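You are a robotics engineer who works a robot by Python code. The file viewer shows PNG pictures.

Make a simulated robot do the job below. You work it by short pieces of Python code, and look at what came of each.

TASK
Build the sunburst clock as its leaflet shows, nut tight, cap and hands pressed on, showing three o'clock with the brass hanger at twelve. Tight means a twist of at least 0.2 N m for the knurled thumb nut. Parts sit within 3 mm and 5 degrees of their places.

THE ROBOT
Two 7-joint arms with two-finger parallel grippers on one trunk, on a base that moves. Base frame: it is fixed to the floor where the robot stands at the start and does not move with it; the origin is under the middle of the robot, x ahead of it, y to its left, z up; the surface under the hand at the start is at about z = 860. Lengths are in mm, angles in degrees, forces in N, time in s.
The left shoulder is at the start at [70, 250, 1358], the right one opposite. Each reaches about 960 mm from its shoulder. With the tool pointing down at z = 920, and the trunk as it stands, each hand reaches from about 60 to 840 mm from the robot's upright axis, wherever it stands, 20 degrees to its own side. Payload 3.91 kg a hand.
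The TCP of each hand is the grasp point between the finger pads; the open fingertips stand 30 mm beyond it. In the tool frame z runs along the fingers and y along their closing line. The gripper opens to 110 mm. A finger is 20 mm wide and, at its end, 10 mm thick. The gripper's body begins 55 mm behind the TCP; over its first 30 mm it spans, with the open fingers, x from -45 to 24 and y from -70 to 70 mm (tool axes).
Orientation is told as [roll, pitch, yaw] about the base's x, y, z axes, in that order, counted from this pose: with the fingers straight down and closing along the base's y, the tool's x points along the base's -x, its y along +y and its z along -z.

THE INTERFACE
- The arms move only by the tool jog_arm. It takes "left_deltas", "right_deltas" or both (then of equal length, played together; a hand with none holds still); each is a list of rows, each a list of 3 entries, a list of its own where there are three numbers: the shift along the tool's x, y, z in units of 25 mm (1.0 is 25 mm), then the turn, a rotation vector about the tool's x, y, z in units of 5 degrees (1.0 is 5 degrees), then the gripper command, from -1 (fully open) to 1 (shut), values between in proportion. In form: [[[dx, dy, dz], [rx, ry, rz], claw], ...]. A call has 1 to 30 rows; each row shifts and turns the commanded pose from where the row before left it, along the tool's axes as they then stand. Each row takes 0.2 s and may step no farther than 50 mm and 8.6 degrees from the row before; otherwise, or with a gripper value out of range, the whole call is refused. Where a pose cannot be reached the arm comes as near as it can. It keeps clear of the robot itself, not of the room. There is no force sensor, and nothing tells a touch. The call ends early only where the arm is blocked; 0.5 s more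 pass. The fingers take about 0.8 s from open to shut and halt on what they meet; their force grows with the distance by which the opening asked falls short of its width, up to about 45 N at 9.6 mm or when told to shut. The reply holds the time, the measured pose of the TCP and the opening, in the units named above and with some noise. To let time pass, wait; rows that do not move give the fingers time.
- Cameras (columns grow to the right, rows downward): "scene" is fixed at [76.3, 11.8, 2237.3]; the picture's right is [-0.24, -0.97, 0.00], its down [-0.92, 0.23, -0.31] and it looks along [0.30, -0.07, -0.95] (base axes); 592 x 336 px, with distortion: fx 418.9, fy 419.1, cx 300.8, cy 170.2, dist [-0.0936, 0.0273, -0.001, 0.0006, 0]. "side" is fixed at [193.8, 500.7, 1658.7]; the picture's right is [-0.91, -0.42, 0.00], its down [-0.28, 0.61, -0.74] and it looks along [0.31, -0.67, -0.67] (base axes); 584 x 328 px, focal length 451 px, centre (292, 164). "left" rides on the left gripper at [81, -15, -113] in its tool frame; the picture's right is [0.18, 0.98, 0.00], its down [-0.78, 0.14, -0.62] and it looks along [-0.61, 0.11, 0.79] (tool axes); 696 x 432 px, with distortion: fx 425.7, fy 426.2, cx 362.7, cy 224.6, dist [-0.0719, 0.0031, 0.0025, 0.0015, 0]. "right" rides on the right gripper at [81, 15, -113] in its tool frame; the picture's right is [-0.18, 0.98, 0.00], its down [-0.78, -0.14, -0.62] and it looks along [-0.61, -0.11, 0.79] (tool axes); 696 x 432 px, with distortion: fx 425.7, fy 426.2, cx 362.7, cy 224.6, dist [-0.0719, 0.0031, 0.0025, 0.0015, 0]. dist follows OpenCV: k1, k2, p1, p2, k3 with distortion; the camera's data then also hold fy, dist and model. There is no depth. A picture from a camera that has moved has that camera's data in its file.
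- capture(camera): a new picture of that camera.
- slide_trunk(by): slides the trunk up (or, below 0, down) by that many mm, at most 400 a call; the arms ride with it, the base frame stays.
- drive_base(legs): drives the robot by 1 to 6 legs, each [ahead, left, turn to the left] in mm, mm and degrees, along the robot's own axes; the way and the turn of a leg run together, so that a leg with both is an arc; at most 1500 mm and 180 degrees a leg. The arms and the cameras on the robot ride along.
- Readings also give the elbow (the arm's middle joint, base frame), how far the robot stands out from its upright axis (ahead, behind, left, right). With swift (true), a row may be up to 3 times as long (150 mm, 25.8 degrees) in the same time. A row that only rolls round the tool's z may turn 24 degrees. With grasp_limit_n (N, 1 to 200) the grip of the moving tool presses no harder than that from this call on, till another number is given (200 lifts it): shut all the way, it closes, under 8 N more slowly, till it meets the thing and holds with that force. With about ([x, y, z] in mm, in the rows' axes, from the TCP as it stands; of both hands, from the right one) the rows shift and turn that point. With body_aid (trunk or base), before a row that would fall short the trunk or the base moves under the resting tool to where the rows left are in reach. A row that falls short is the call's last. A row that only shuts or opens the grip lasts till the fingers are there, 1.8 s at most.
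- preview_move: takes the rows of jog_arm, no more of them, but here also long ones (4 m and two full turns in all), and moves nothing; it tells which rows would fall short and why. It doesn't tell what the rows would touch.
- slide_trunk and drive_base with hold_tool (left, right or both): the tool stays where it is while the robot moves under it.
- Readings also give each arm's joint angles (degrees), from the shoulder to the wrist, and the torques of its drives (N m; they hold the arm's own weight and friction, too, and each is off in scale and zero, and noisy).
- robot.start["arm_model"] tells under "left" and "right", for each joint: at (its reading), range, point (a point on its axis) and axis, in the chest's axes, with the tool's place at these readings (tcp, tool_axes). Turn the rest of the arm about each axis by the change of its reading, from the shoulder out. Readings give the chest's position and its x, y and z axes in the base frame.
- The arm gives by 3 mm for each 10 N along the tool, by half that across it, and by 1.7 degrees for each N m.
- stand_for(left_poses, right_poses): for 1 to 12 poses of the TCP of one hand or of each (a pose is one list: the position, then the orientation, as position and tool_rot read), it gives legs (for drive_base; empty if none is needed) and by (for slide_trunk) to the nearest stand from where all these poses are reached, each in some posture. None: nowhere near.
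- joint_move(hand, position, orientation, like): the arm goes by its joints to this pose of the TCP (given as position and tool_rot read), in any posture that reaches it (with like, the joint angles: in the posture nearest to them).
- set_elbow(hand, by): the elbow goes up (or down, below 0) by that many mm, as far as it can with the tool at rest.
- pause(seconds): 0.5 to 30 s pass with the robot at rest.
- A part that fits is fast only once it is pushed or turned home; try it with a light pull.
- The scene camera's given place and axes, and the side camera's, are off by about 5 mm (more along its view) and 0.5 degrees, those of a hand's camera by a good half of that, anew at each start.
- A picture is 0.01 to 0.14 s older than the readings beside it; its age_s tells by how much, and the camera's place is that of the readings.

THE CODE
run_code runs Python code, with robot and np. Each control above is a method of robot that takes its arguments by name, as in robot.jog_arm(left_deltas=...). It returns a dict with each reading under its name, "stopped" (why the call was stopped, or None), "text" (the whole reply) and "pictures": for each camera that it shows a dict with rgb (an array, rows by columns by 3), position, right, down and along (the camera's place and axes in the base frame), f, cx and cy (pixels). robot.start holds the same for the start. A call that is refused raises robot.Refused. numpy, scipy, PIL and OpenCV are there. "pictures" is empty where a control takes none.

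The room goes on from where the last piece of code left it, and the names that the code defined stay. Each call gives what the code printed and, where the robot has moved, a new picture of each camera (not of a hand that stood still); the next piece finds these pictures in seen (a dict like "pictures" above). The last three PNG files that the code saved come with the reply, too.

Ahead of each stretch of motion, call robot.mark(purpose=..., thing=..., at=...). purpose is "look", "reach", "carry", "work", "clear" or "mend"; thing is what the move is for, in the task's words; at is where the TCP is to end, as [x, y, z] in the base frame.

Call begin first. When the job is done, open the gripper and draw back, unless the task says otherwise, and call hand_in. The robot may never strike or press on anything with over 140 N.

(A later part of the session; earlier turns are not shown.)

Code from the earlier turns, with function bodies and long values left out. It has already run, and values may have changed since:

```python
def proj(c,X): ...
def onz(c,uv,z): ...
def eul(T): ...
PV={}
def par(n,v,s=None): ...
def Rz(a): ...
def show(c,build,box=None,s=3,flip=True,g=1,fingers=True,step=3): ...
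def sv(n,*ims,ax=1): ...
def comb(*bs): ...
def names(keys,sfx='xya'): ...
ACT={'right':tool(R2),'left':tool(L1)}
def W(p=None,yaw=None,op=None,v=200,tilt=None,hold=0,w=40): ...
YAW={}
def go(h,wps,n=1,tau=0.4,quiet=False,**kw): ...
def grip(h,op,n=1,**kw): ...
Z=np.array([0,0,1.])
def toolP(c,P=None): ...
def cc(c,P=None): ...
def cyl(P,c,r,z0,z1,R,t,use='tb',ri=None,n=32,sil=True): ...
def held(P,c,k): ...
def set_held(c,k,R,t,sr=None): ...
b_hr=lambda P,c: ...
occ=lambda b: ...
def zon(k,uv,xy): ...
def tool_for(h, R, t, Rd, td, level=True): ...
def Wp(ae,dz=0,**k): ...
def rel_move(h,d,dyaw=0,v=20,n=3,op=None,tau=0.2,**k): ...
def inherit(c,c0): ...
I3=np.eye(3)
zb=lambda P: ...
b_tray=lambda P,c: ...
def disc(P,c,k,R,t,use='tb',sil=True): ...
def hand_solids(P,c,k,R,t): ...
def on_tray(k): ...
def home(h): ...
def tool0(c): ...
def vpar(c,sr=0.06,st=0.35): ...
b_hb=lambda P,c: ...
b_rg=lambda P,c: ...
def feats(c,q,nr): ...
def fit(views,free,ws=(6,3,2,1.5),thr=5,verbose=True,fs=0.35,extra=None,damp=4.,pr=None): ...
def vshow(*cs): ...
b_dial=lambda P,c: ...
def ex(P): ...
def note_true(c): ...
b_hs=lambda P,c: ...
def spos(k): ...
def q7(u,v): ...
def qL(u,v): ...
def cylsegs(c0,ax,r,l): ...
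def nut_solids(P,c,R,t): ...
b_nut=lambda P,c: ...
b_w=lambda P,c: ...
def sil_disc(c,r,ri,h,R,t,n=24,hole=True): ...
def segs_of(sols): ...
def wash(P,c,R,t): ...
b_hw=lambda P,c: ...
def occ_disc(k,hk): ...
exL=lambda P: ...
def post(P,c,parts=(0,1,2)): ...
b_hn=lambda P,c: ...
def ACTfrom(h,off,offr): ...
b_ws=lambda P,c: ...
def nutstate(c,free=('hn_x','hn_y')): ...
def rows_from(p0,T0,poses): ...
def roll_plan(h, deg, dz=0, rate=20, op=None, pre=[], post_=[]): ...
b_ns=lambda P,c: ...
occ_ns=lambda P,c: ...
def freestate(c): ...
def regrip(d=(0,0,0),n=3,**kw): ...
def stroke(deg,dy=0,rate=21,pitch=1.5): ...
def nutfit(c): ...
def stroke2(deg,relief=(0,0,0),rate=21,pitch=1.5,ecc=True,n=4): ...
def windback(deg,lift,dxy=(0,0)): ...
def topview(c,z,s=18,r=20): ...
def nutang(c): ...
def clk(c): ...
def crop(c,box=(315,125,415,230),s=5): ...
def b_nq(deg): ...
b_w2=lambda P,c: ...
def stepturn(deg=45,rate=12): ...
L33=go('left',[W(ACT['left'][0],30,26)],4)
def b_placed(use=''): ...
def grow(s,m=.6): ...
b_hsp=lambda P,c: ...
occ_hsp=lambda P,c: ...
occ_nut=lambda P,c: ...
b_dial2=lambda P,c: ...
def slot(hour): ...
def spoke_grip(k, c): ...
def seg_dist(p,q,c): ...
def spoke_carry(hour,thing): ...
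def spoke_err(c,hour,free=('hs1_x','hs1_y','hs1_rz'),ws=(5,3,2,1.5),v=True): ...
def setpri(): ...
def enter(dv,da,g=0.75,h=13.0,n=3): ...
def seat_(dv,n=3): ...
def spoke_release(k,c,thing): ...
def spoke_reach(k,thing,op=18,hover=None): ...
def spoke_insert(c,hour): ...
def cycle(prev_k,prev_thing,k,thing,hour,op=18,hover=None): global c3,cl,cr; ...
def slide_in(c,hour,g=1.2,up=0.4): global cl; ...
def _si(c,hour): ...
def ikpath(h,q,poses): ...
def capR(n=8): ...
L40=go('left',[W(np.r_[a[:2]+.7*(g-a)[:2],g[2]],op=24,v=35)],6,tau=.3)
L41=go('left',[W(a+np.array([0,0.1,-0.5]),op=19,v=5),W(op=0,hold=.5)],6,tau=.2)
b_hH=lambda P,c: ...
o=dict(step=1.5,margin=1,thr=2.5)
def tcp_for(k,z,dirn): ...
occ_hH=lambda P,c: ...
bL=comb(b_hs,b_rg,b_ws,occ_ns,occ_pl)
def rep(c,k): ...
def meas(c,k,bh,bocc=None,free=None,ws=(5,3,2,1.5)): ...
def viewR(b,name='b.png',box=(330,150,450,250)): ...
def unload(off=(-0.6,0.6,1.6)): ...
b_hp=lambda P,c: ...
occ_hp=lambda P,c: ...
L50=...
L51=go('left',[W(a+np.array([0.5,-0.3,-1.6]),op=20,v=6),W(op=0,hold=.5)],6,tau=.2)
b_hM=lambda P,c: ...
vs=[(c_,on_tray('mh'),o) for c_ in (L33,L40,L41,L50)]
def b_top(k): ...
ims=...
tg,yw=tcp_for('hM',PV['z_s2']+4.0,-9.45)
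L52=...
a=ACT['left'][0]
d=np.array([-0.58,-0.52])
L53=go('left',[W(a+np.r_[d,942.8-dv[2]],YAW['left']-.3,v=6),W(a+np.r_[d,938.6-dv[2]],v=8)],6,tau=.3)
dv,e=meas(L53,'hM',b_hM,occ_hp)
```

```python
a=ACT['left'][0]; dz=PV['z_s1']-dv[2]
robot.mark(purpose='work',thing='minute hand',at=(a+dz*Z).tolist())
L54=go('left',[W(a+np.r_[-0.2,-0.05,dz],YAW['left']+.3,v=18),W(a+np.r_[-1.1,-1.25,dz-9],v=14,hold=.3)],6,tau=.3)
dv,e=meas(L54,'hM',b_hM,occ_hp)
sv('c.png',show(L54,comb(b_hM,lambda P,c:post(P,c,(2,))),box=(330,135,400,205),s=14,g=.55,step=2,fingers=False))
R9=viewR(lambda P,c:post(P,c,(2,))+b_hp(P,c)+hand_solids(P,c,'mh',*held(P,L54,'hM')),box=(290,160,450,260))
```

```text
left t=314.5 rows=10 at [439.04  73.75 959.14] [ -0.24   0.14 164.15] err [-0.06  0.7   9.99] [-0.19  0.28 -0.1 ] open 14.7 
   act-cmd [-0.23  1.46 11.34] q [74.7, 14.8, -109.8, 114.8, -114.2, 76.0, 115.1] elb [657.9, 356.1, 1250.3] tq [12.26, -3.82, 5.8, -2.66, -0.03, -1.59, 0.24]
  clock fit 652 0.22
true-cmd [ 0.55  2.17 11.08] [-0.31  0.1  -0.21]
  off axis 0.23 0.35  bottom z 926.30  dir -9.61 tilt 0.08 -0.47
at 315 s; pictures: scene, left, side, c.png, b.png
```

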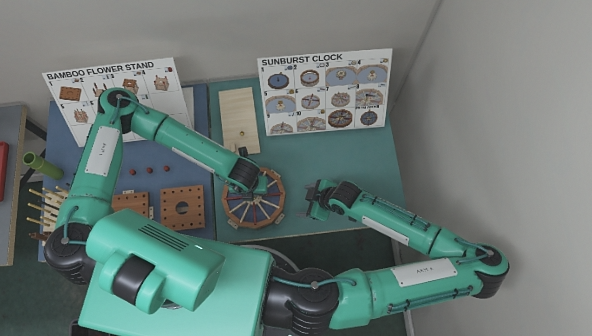

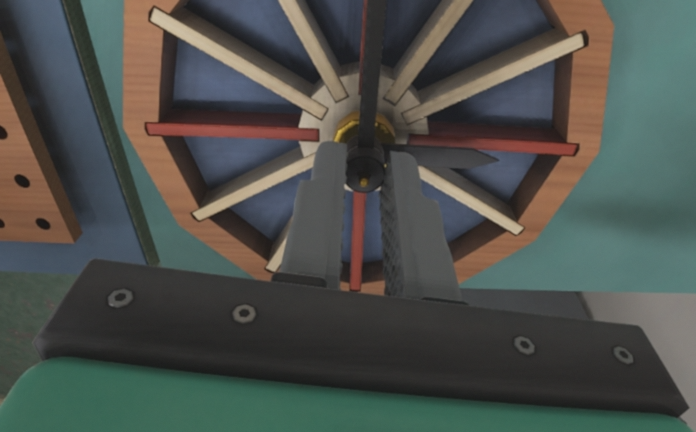

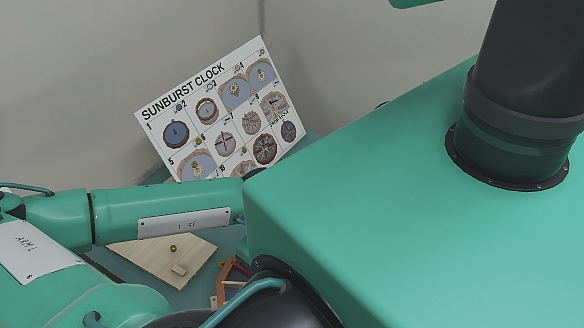

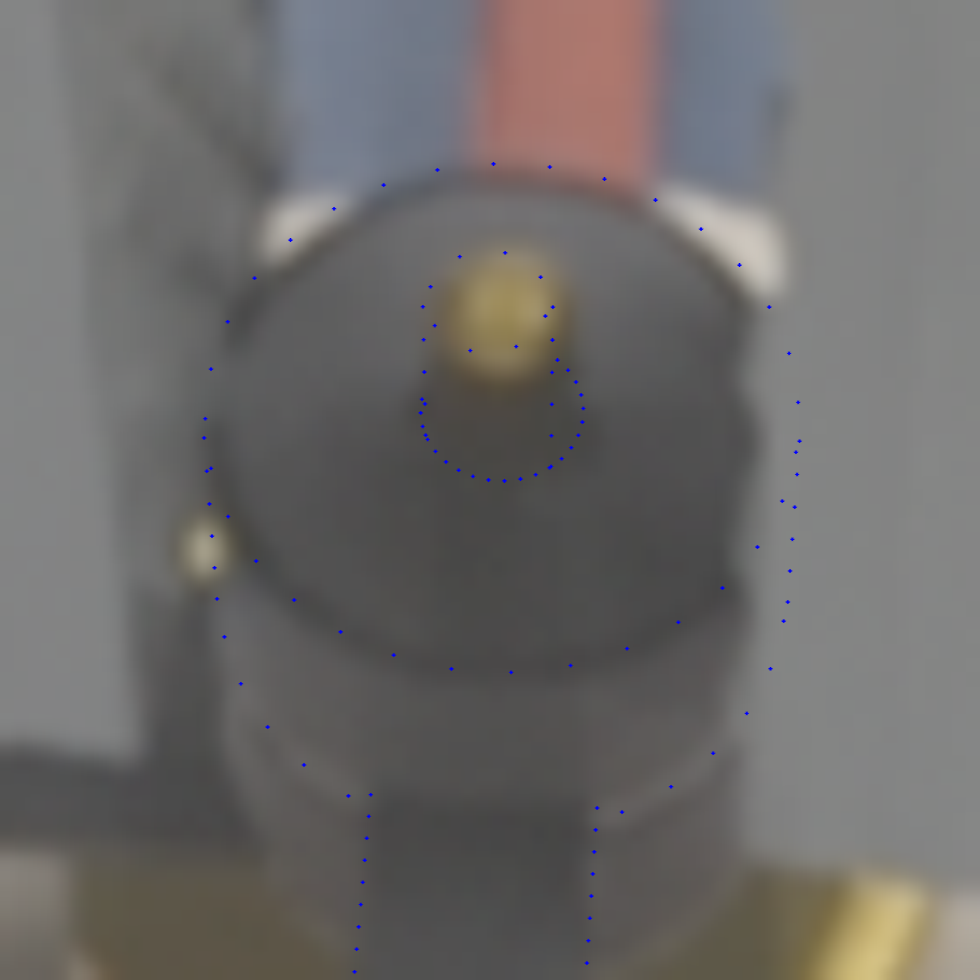

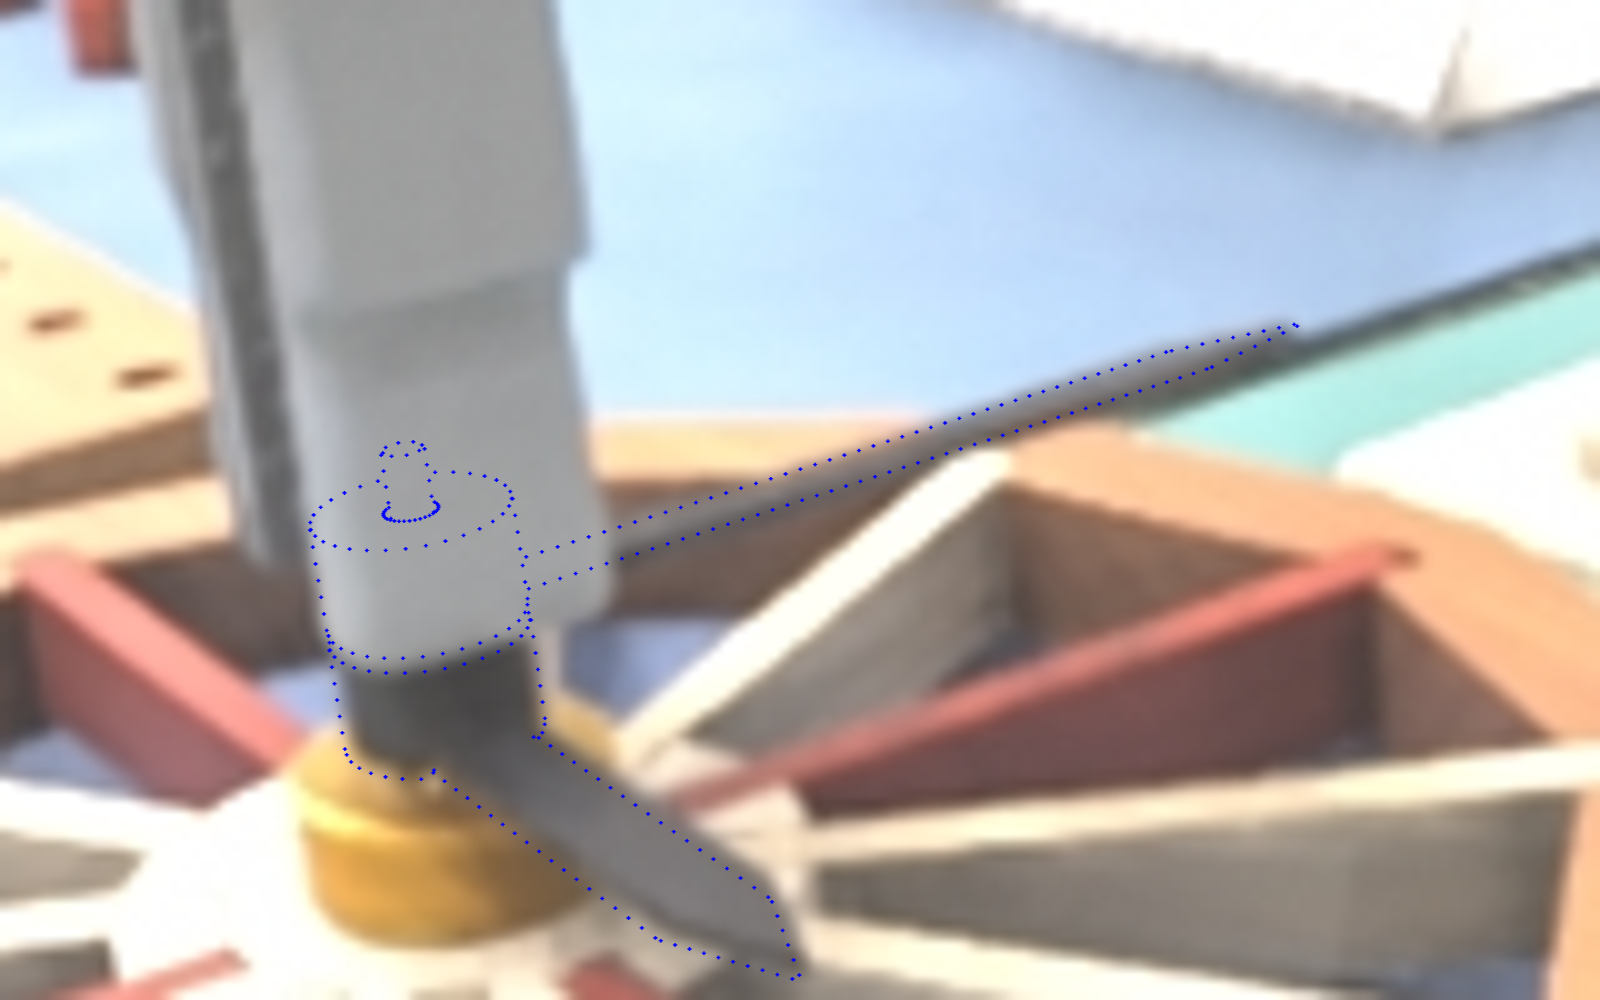

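```python
L55=unload((-0.3,0.8,1.5)); dv,e=meas(L55,'hM',b_hM,occ_hp)
bm=lambda P,c:post(P,c,(2,))+b_hp(P,c)+hand_solids(P,c,'mh',*held(P,L55,'hM'))
R10=viewR(bm,'a.png',box=(290,160,450,260))
a=ACT['left'][0]
L56=go('left',[W(a,hold=.4),W(a+3.2*Z,v=10)],4,tau=.2,grasp_limit_n=2); dv2,e2=meas(L56,'hM',b_hM,occ_hp)
R11=viewR(bm,'b.png',box=(290,160,450,260))
sv('c.png',show(L56,bm,box=(320,130,410,220),s=11,g=.55,step=2))
```

```text
left t=315.3 rows=3 at [439.21  73.36 958.87] [ -0.35  -0.1  164.12] err [-1.19 -2.06 -9.59] [-0.02 -0.3   0.03] open 14.7 
   act-cmd [-0.65  0.11  1.49] q [74.7, 14.9, -109.7, 115.0, -114.0, 76.1, 115.1] elb [656.5, 358.0, 1249.1] tq [19.47, -3.33, 12.72, 0.47, -0.18, -0.69, 0.31]
  clock fit 660 0.23
true-cmd [0.01 1.06 1.51] [-0.42 -0.15 -0.24]
  off axis 0.17 0.29  bottom z 926.31  dir -9.63 tilt 0.22 -0.23
left t=316.9 rows=5 at [439.37  73.33 961.23] [ -0.28  -0.22 164.58] err [-0.5  -0.97 -0.86] [ 0.16 -0.17  0.51] open 15.8 
   act-cmd [-0.49  0.08  0.65] q [74.7, 15.0, -109.4, 115.1, -113.8, 76.2, 115.5] elb [656.3, 351.7, 1248.0] tq [21.0, -3.82, 13.24, 0.67, -0.05, -0.61, 0.23]
  clock fit 658 0.22
true-cmd [-0.04  1.14  0.15] [-0.36 -0.27  0.25]
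  off axis 0.03 0.37  bottom z 928.15  dir -9.15 tilt 0.17 -0.10
at 317 s; pictures: scene, side, a.png, b.png, c.png
```

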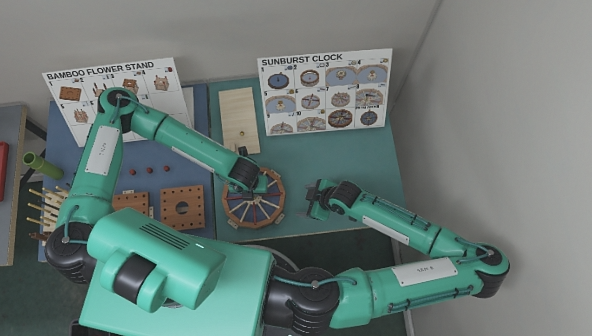

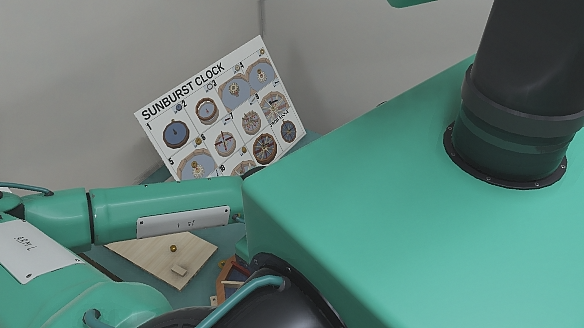

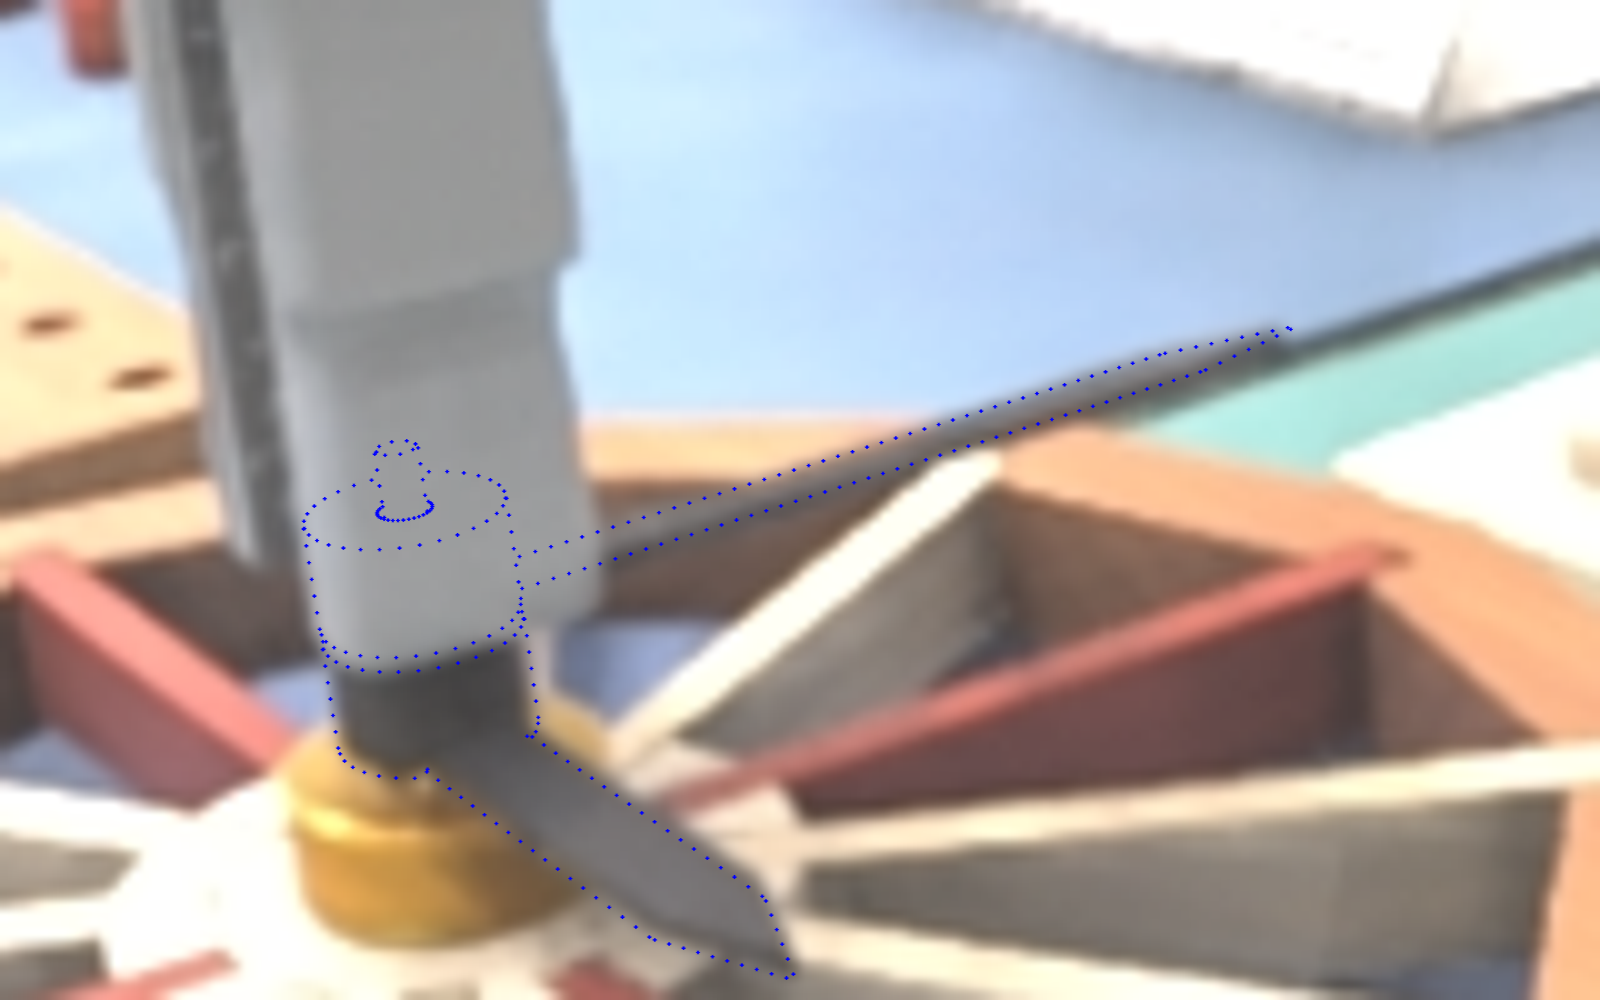

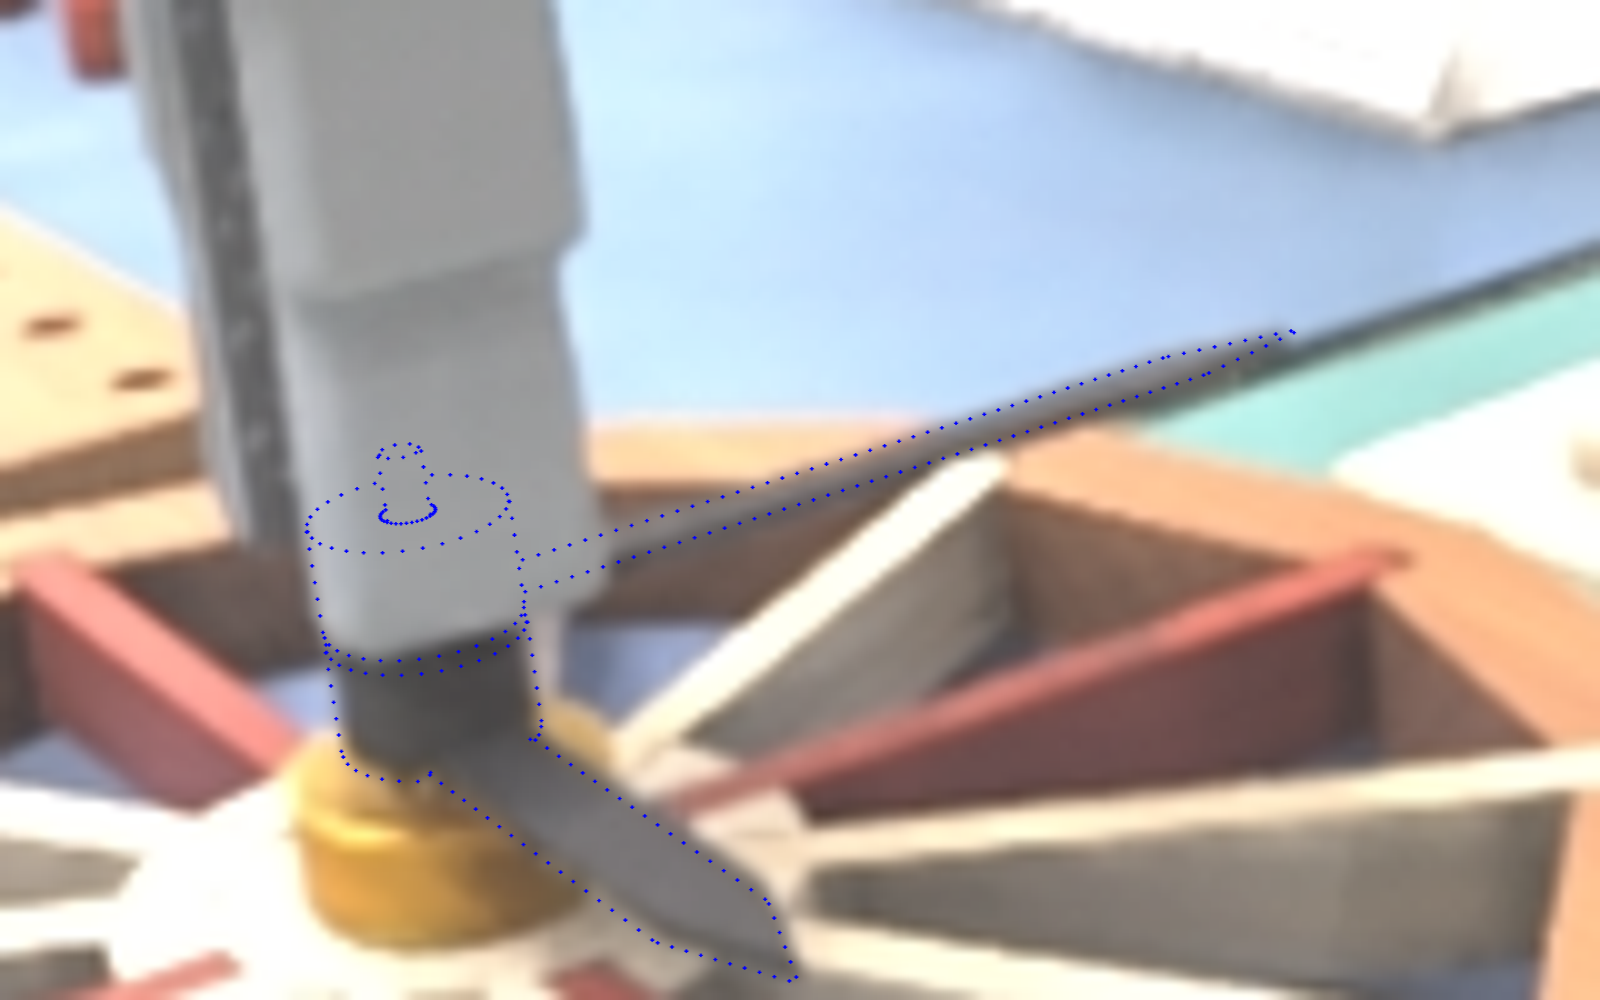

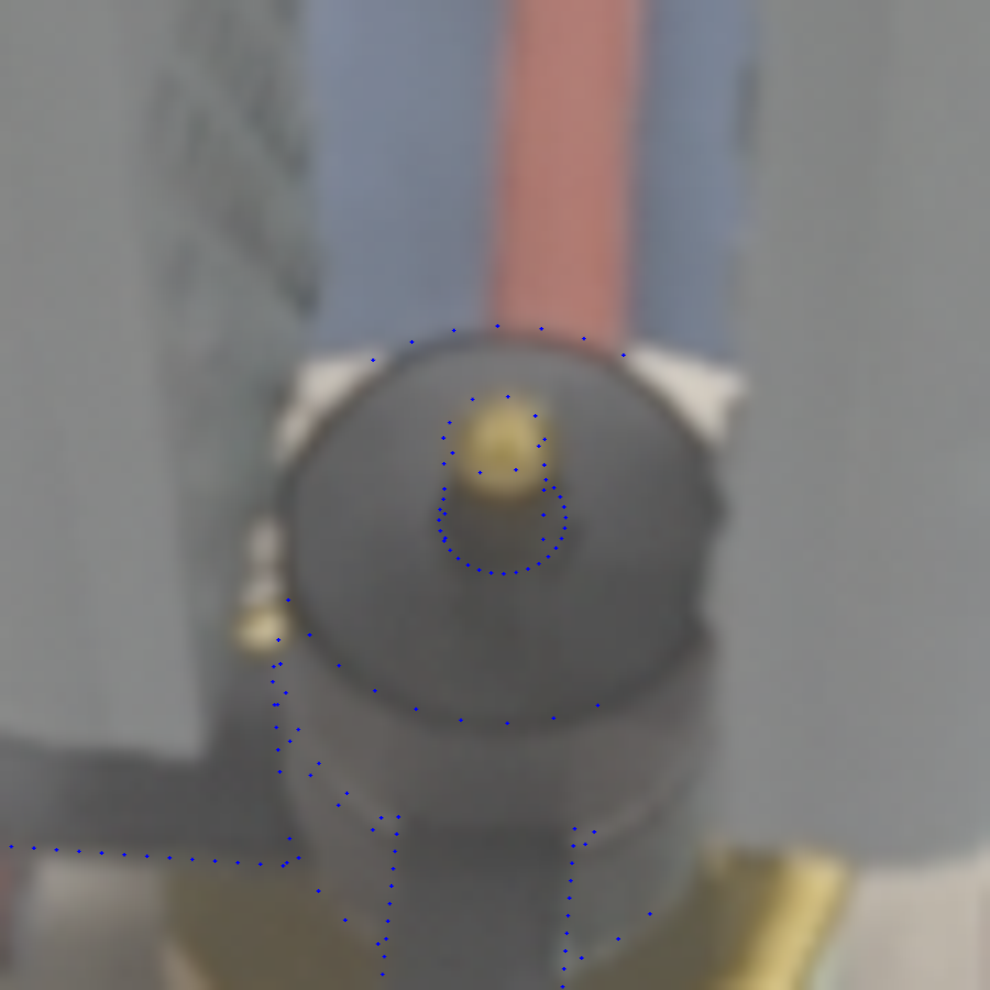

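```python
for uv in [(590,136),(672,146),(660,180),(585,172)]: print(onz(cc(L51),np.array(uv,float),zb(PV)+8)[0])
ims=[]
for n_ in [f'L{i}' for i in range(34)]+['L42','L50','L51']:
    c_=globals()[n_]
    if not isinstance(c_,dict) or c_.get('name')!='left': continue
    X=np.array([[PV['c_x'],PV['c_y'],873.]]); k_=cc(c_); dd=X[0]-k_['position']
    if dd@k_['along']/np.linalg.norm(dd)<0.7: continue
    uv=proj(k_,X)[0]
    if 25<uv[0]<670 and 25<uv[1]<270:
        print(n_,uv,np.linalg.norm(dd),np.degrees(np.arccos(-dd[2]/np.linalg.norm(dd))))
        ims.append(show(c_,on_tray('c'),box=tuple(int(v) for v in np.r_[uv-28,uv+28]),s=7,g=.7,step=3,fingers=False)[:380,:380])
while len(ims)%4: ims.append(np.zeros_like(ims[0]))
sv('a.png',np.vstack([np.hstack(ims[i:i+4]) for i in range(0,min(12,len(ims)),4)]))
```

```text
[654.67  96.58 876.17]
[621.84  99.87 876.17]
[620.28 114.68 876.17]
[651.83 111.55 876.17]
L0 [229.02 125.87] 436.8233137582221 29.60825670667463
L1 [247.6   35.31] 402.9667907509872 19.089439404661483
L50 [534.92  40.95] 156.1610861179938 25.28639443249452
L51 [540.3   41.66] 154.82289575028707 25.52501311993174
at 317 s; pictures: a.png
```

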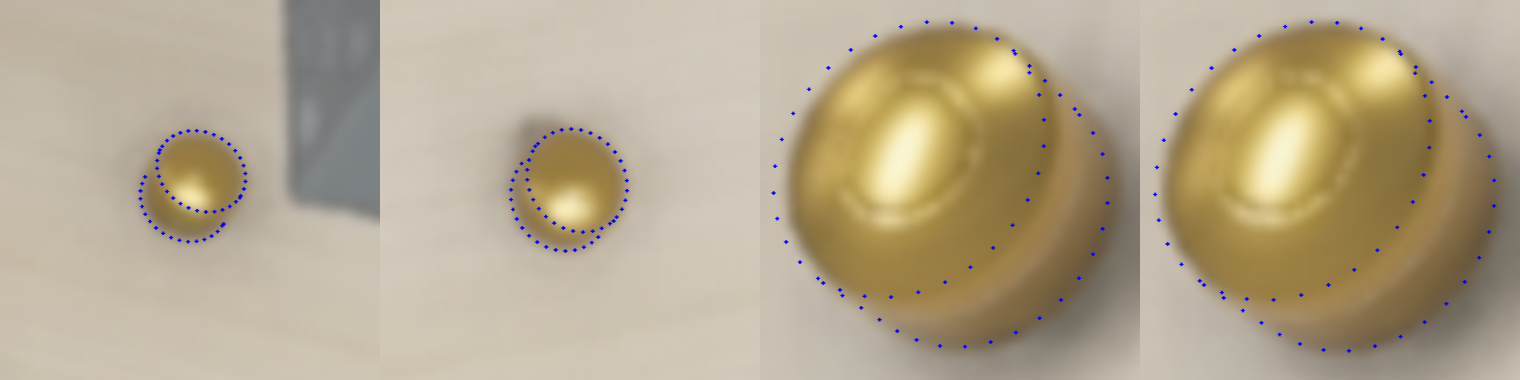

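```python
par('mp_a',-9.6); par('mp_z',926.3)
b_mp=lambda P,c:hand_solids(P,c,'mh',Rz(P['mp_a']),[P['bx'],P['by'],P['mp_z']])
occ_2=lambda P,c:[dict(s,use='') for s in b_hp(P,c)+b_mp(P,c) if 'loops' in s]
ACTfrom('left',(-0.3,0.7,1.0),[-0.1,-0.1,0]); a=ACT['left'][0]
robot.mark(purpose='clear',thing='minute hand',at=(a+16*Z).tolist())
go('left',[W(a+0.5*Z,op=24,hold=.2),W(a+16*Z,v=60)],1,tau=.2,quiet=True,grasp_limit_n=200)
ACTfrom('left',(-1.3,0.2,1.3),[0.1,0.0,-0.1]); a=ACT['left'][0]
g=np.array([PV['c_x'],PV['c_y'],901.8])
robot.mark(purpose='reach',thing='cap',at=g.tolist())
L57=go('left',[W(np.r_[a[:2]+[6,0],990],YAW['left']-3,v=110),W(np.array([560,78,980.]),104,v=200,w=42),W(np.r_[g[:2]-[6,0],936],62,24,v=220,tilt=(0,0),w=42),W(g+16*Z,v=80),W(g,v=40)],6)
vpar(L57); b_t4=comb(b_tray,on_tray('c')); M,es=fit([(L57,b_t4,dict(step=3))],vpar(L57),ws=(6,3,2,1.5)); note_true(L57); print(toolP(L57)[0],eul(toolP(L57)[1]))
sv('a.png',show(L57,on_tray('c'),box=(330,135,400,205),s=14,g=.7,step=2,fingers=False))
R12=viewR(comb(b_hp,b_mp,lambda P,c:post(P,c,(2,))),'b.png',box=(290,160,450,260))
```

```text
left t=322.8 rows=18 at [679.35  67.47 900.08] [ 0.14 -0.29 62.15] err [-0.01  2.17 -1.72] [ 0.14 -0.29  0.15] open 23.5 
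   act-cmd [-1.31  2.37 -0.42] q [79.4, 19.9, -115.7, 82.8, -97.6, 60.2, -25.3] elb [668.8, 387.6, 1280.6] tq [24.76, -1.34, 11.19, -2.67, -0.01, -0.13, 0.27]
views n/mad: [(314, 0.13)]
v165_r0=-0.04(0.05)  v165_r1=-0.02(0.04)  v165_r2=-0.14(0.03)  v165_t0=-0.14(0.07)  v165_t1=-0.29(0.05)  v165_t2=-0.09(0.10)
true-cmd [-1.45  2.08 -0.51] [ 0.01 -0.29 -0.09]
[679.21  67.18 899.99] [ 0.1  -0.27 62.01]
at 323 s; pictures: scene, left, side, a.png, b.png
```

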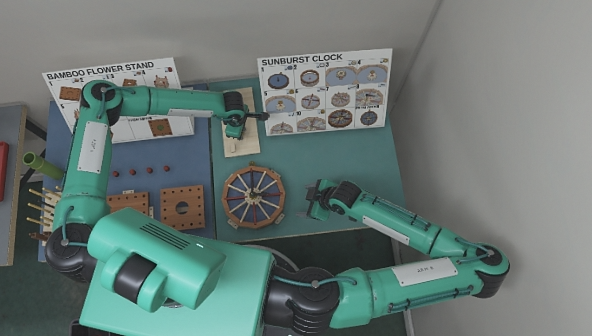

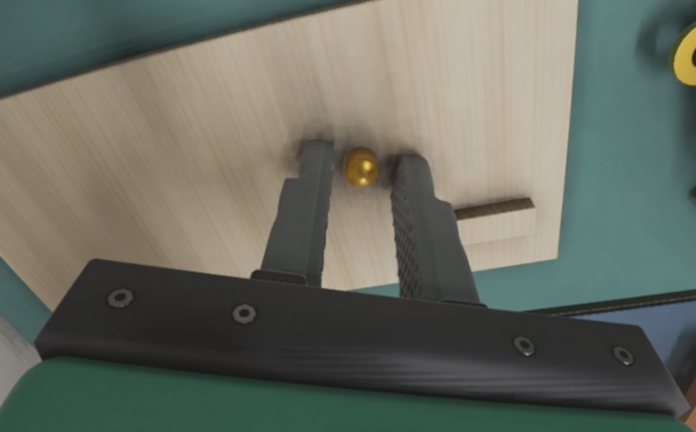

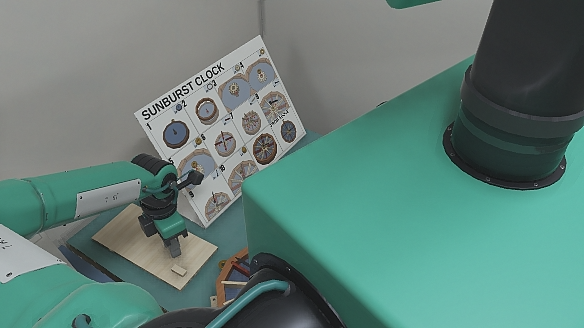

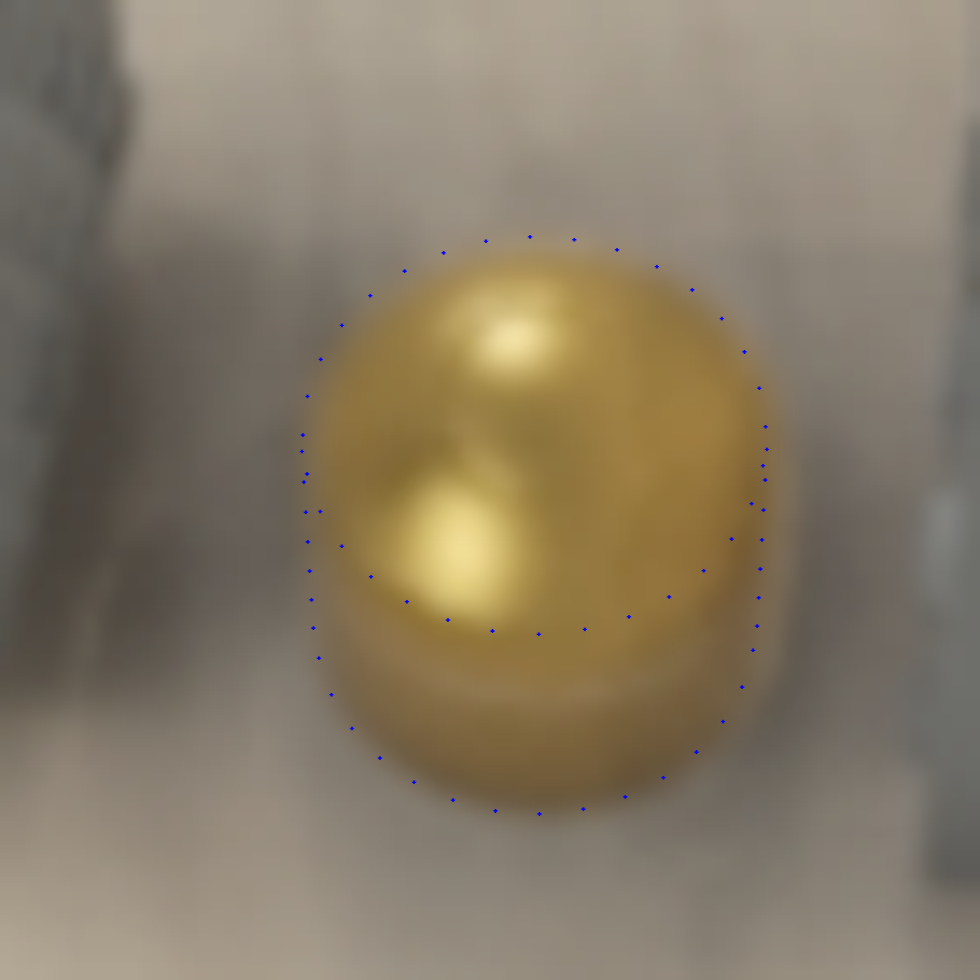

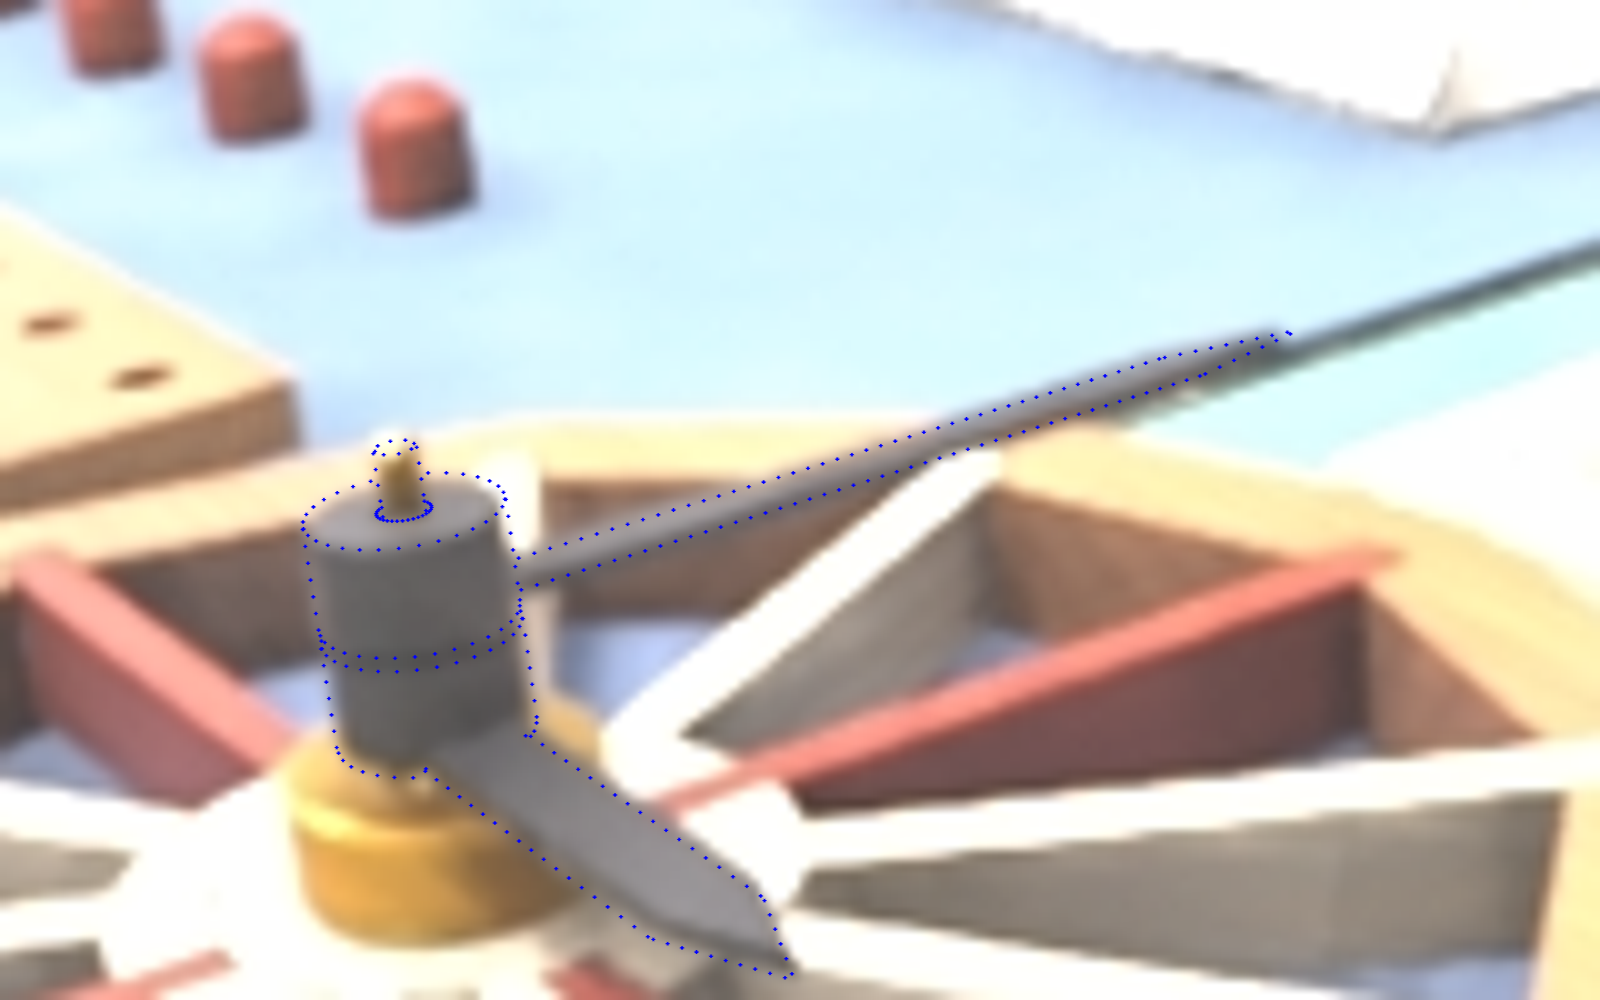

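```python
PV['c_h']=7.2
def cap_solids(P,c,R,t): return cyl(P,c,P['c_R'],0,P['c_h'],R,t,'b')
b_c0=lambda P,c:cap_solids(P,c,I3,[P['c_x'],P['c_y'],zb(P)])
fit([(L57,b_c0,o),(L50,b_c0,o),(L51,b_c0,o)],['c_x','c_y','c_R'],ws=(2,1.5))
L58=grip('left',0,6)
vpar(L58); M,es=fit([(L58,b_tray,dict(step=3))],vpar(L58),ws=(5,3,2,1.5)); note_true(L58); print(toolP(L58)[0])
print(set_held(L58,'hC',Rz(62.),[PV['c_x'],PV['c_y'],zb(PV)])); PV['hC_y']=0.15
b_hC=lambda P,c:cap_solids(P,c,*held(P,c,'hC'))
sv('a.png',show(L58,b_hC,box=(330,135,400,205),s=14,g=.7,step=2,fingers=False))
sv('b.png',show(L57,b_c0,box=(330,135,400,205),s=14,g=.7,step=2,fingers=False))
```

```text
views n/mad: [(27, 0.33), (26, 0.23), (26, 0.32)]
c_x=679.62(0.11)  c_y=65.38(0.09)  c_R=6.35(0.06)
left t=323.4 rows=1 at [678.78  66.61 900.92] [ 0.15 -0.09 62.21] err [-0.43 -0.57  0.93] [0.05 0.18 0.2 ] open 11.4 
   act-cmd [-1.87  1.51  0.42] q [79.4, 20.0, -115.6, 82.9, -97.5, 60.0, -25.4] elb [672.8, 391.8, 1277.6] tq [25.02, -1.72, 11.19, -3.18, 0.12, 0.02, 0.27]
views n/mad: [(263, 0.23)]
v167_r0=-0.05(0.05)  v167_r1=0.01(0.04)  v167_r2=-0.14(0.04)  v167_t0=0.15(0.09)  v167_t1=0.27(0.06)  v167_t2=-0.51(0.11)
true-cmd [-1.72  1.78 -0.09] [ 0.04 -0.07 -0.03]
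[678.93  66.89 900.41]
(array([ -1.03,  -1.38, -32.24]), array([-0.13,  0.04, -0.07]))
at 323 s; pictures: scene, left, side, a.png, b.png
```

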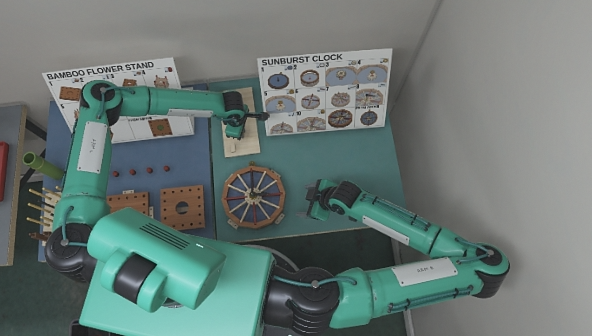

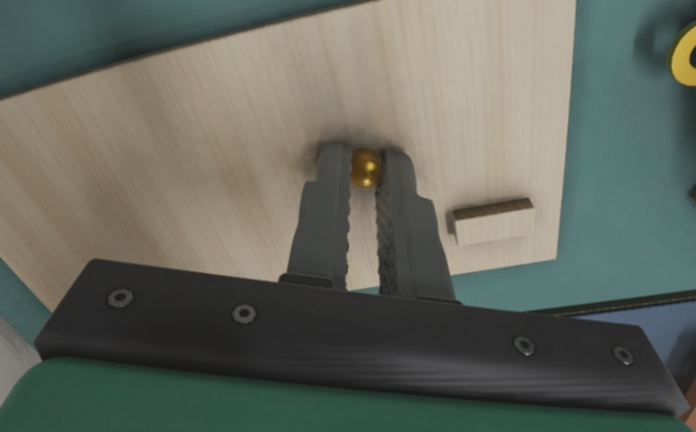

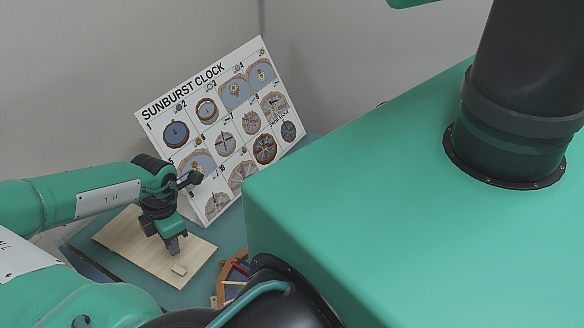

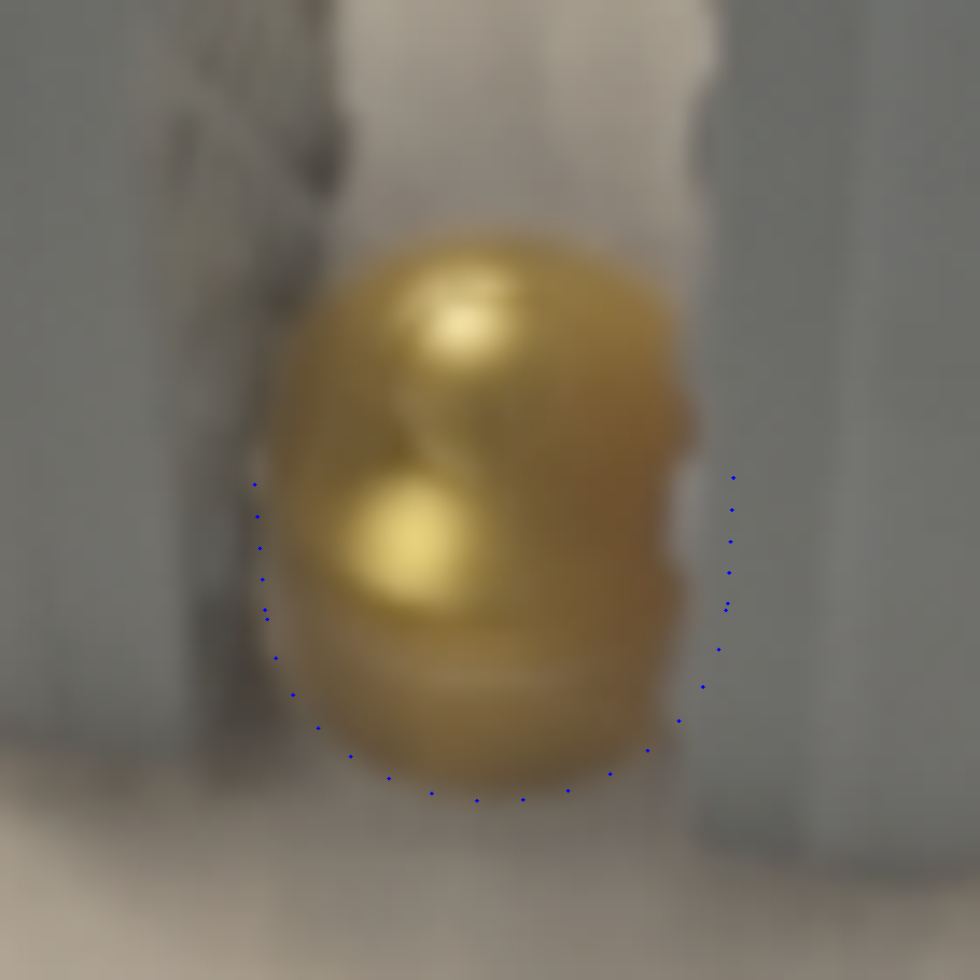

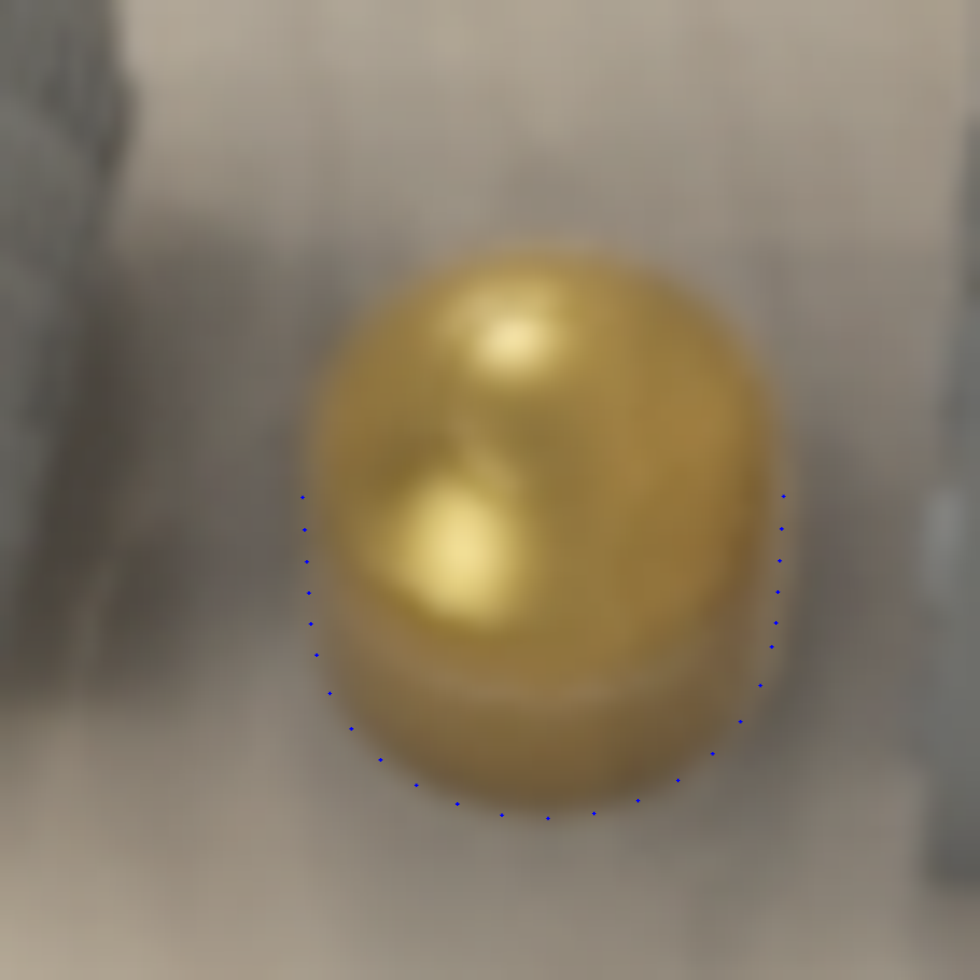

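```python
ACTfrom('left',(-0.9,0.4,1.8),[0.1,0.0,-0.1]); a=ACT['left'][0]
PV['hC_rz']=0.
tg,yw=tcp_for('hC',PV['z_s2']+3.8,62.); tg[:2]+=[0.17,0.05]; print(tg,yw)
robot.mark(purpose='carry',thing='cap',at=tcp_for('hC',935.3,62.)[0].tolist())
L59=go('left',[W(a+22*Z,v=80),W(np.array([620,68,972.]),v=170),W(np.r_[tg[:2]+[6,0],992],yw,v=200,tilt=(0,0)),W(tg+5*Z,v=45),W(tg,v=18)],6)
dv,e=meas(L59,'hC',b_hC,occ_2,ws=(6,3,2,1.5))
sv('a.png',show(L59,comb(b_hC,b_mp,lambda P,c:post(P,c,(2,))),box=(330,115,400,205),s=11,g=.7,step=2,fingers=False))
R13=viewR(lambda P,c:post(P,c,(2,))+b_mp(P,c)+cap_solids(P,c,*held(P,L59,'hC')),box=(375,185,445,255))
```

```text
[440.84  74.96 976.58] 62.0
left t=326.4 rows=13 at [440.53  75.17 975.89] [ 0.14 -0.03 62.22] err [-0.31  0.21 -0.69] [ 0.14 -0.03  0.22] open 11.3 
   act-cmd [-1.21  0.61  1.11] q [84.4, 12.7, -115.8, 117.0, -108.2, 68.9, 16.4] elb [665.5, 332.2, 1310.2] tq [20.53, -1.06, 11.06, -0.95, 0.08, -0.14, 0.22]
  clock fit 635 0.24
true-cmd [-0.09  0.15  2.02] [ 0.1  -0.18  0.06]
  off axis 0.98 -0.14  bottom z 944.56  dir 62.16 tilt -0.08 -0.05
at 326 s; pictures: scene, left, side, a.png, b.png
```

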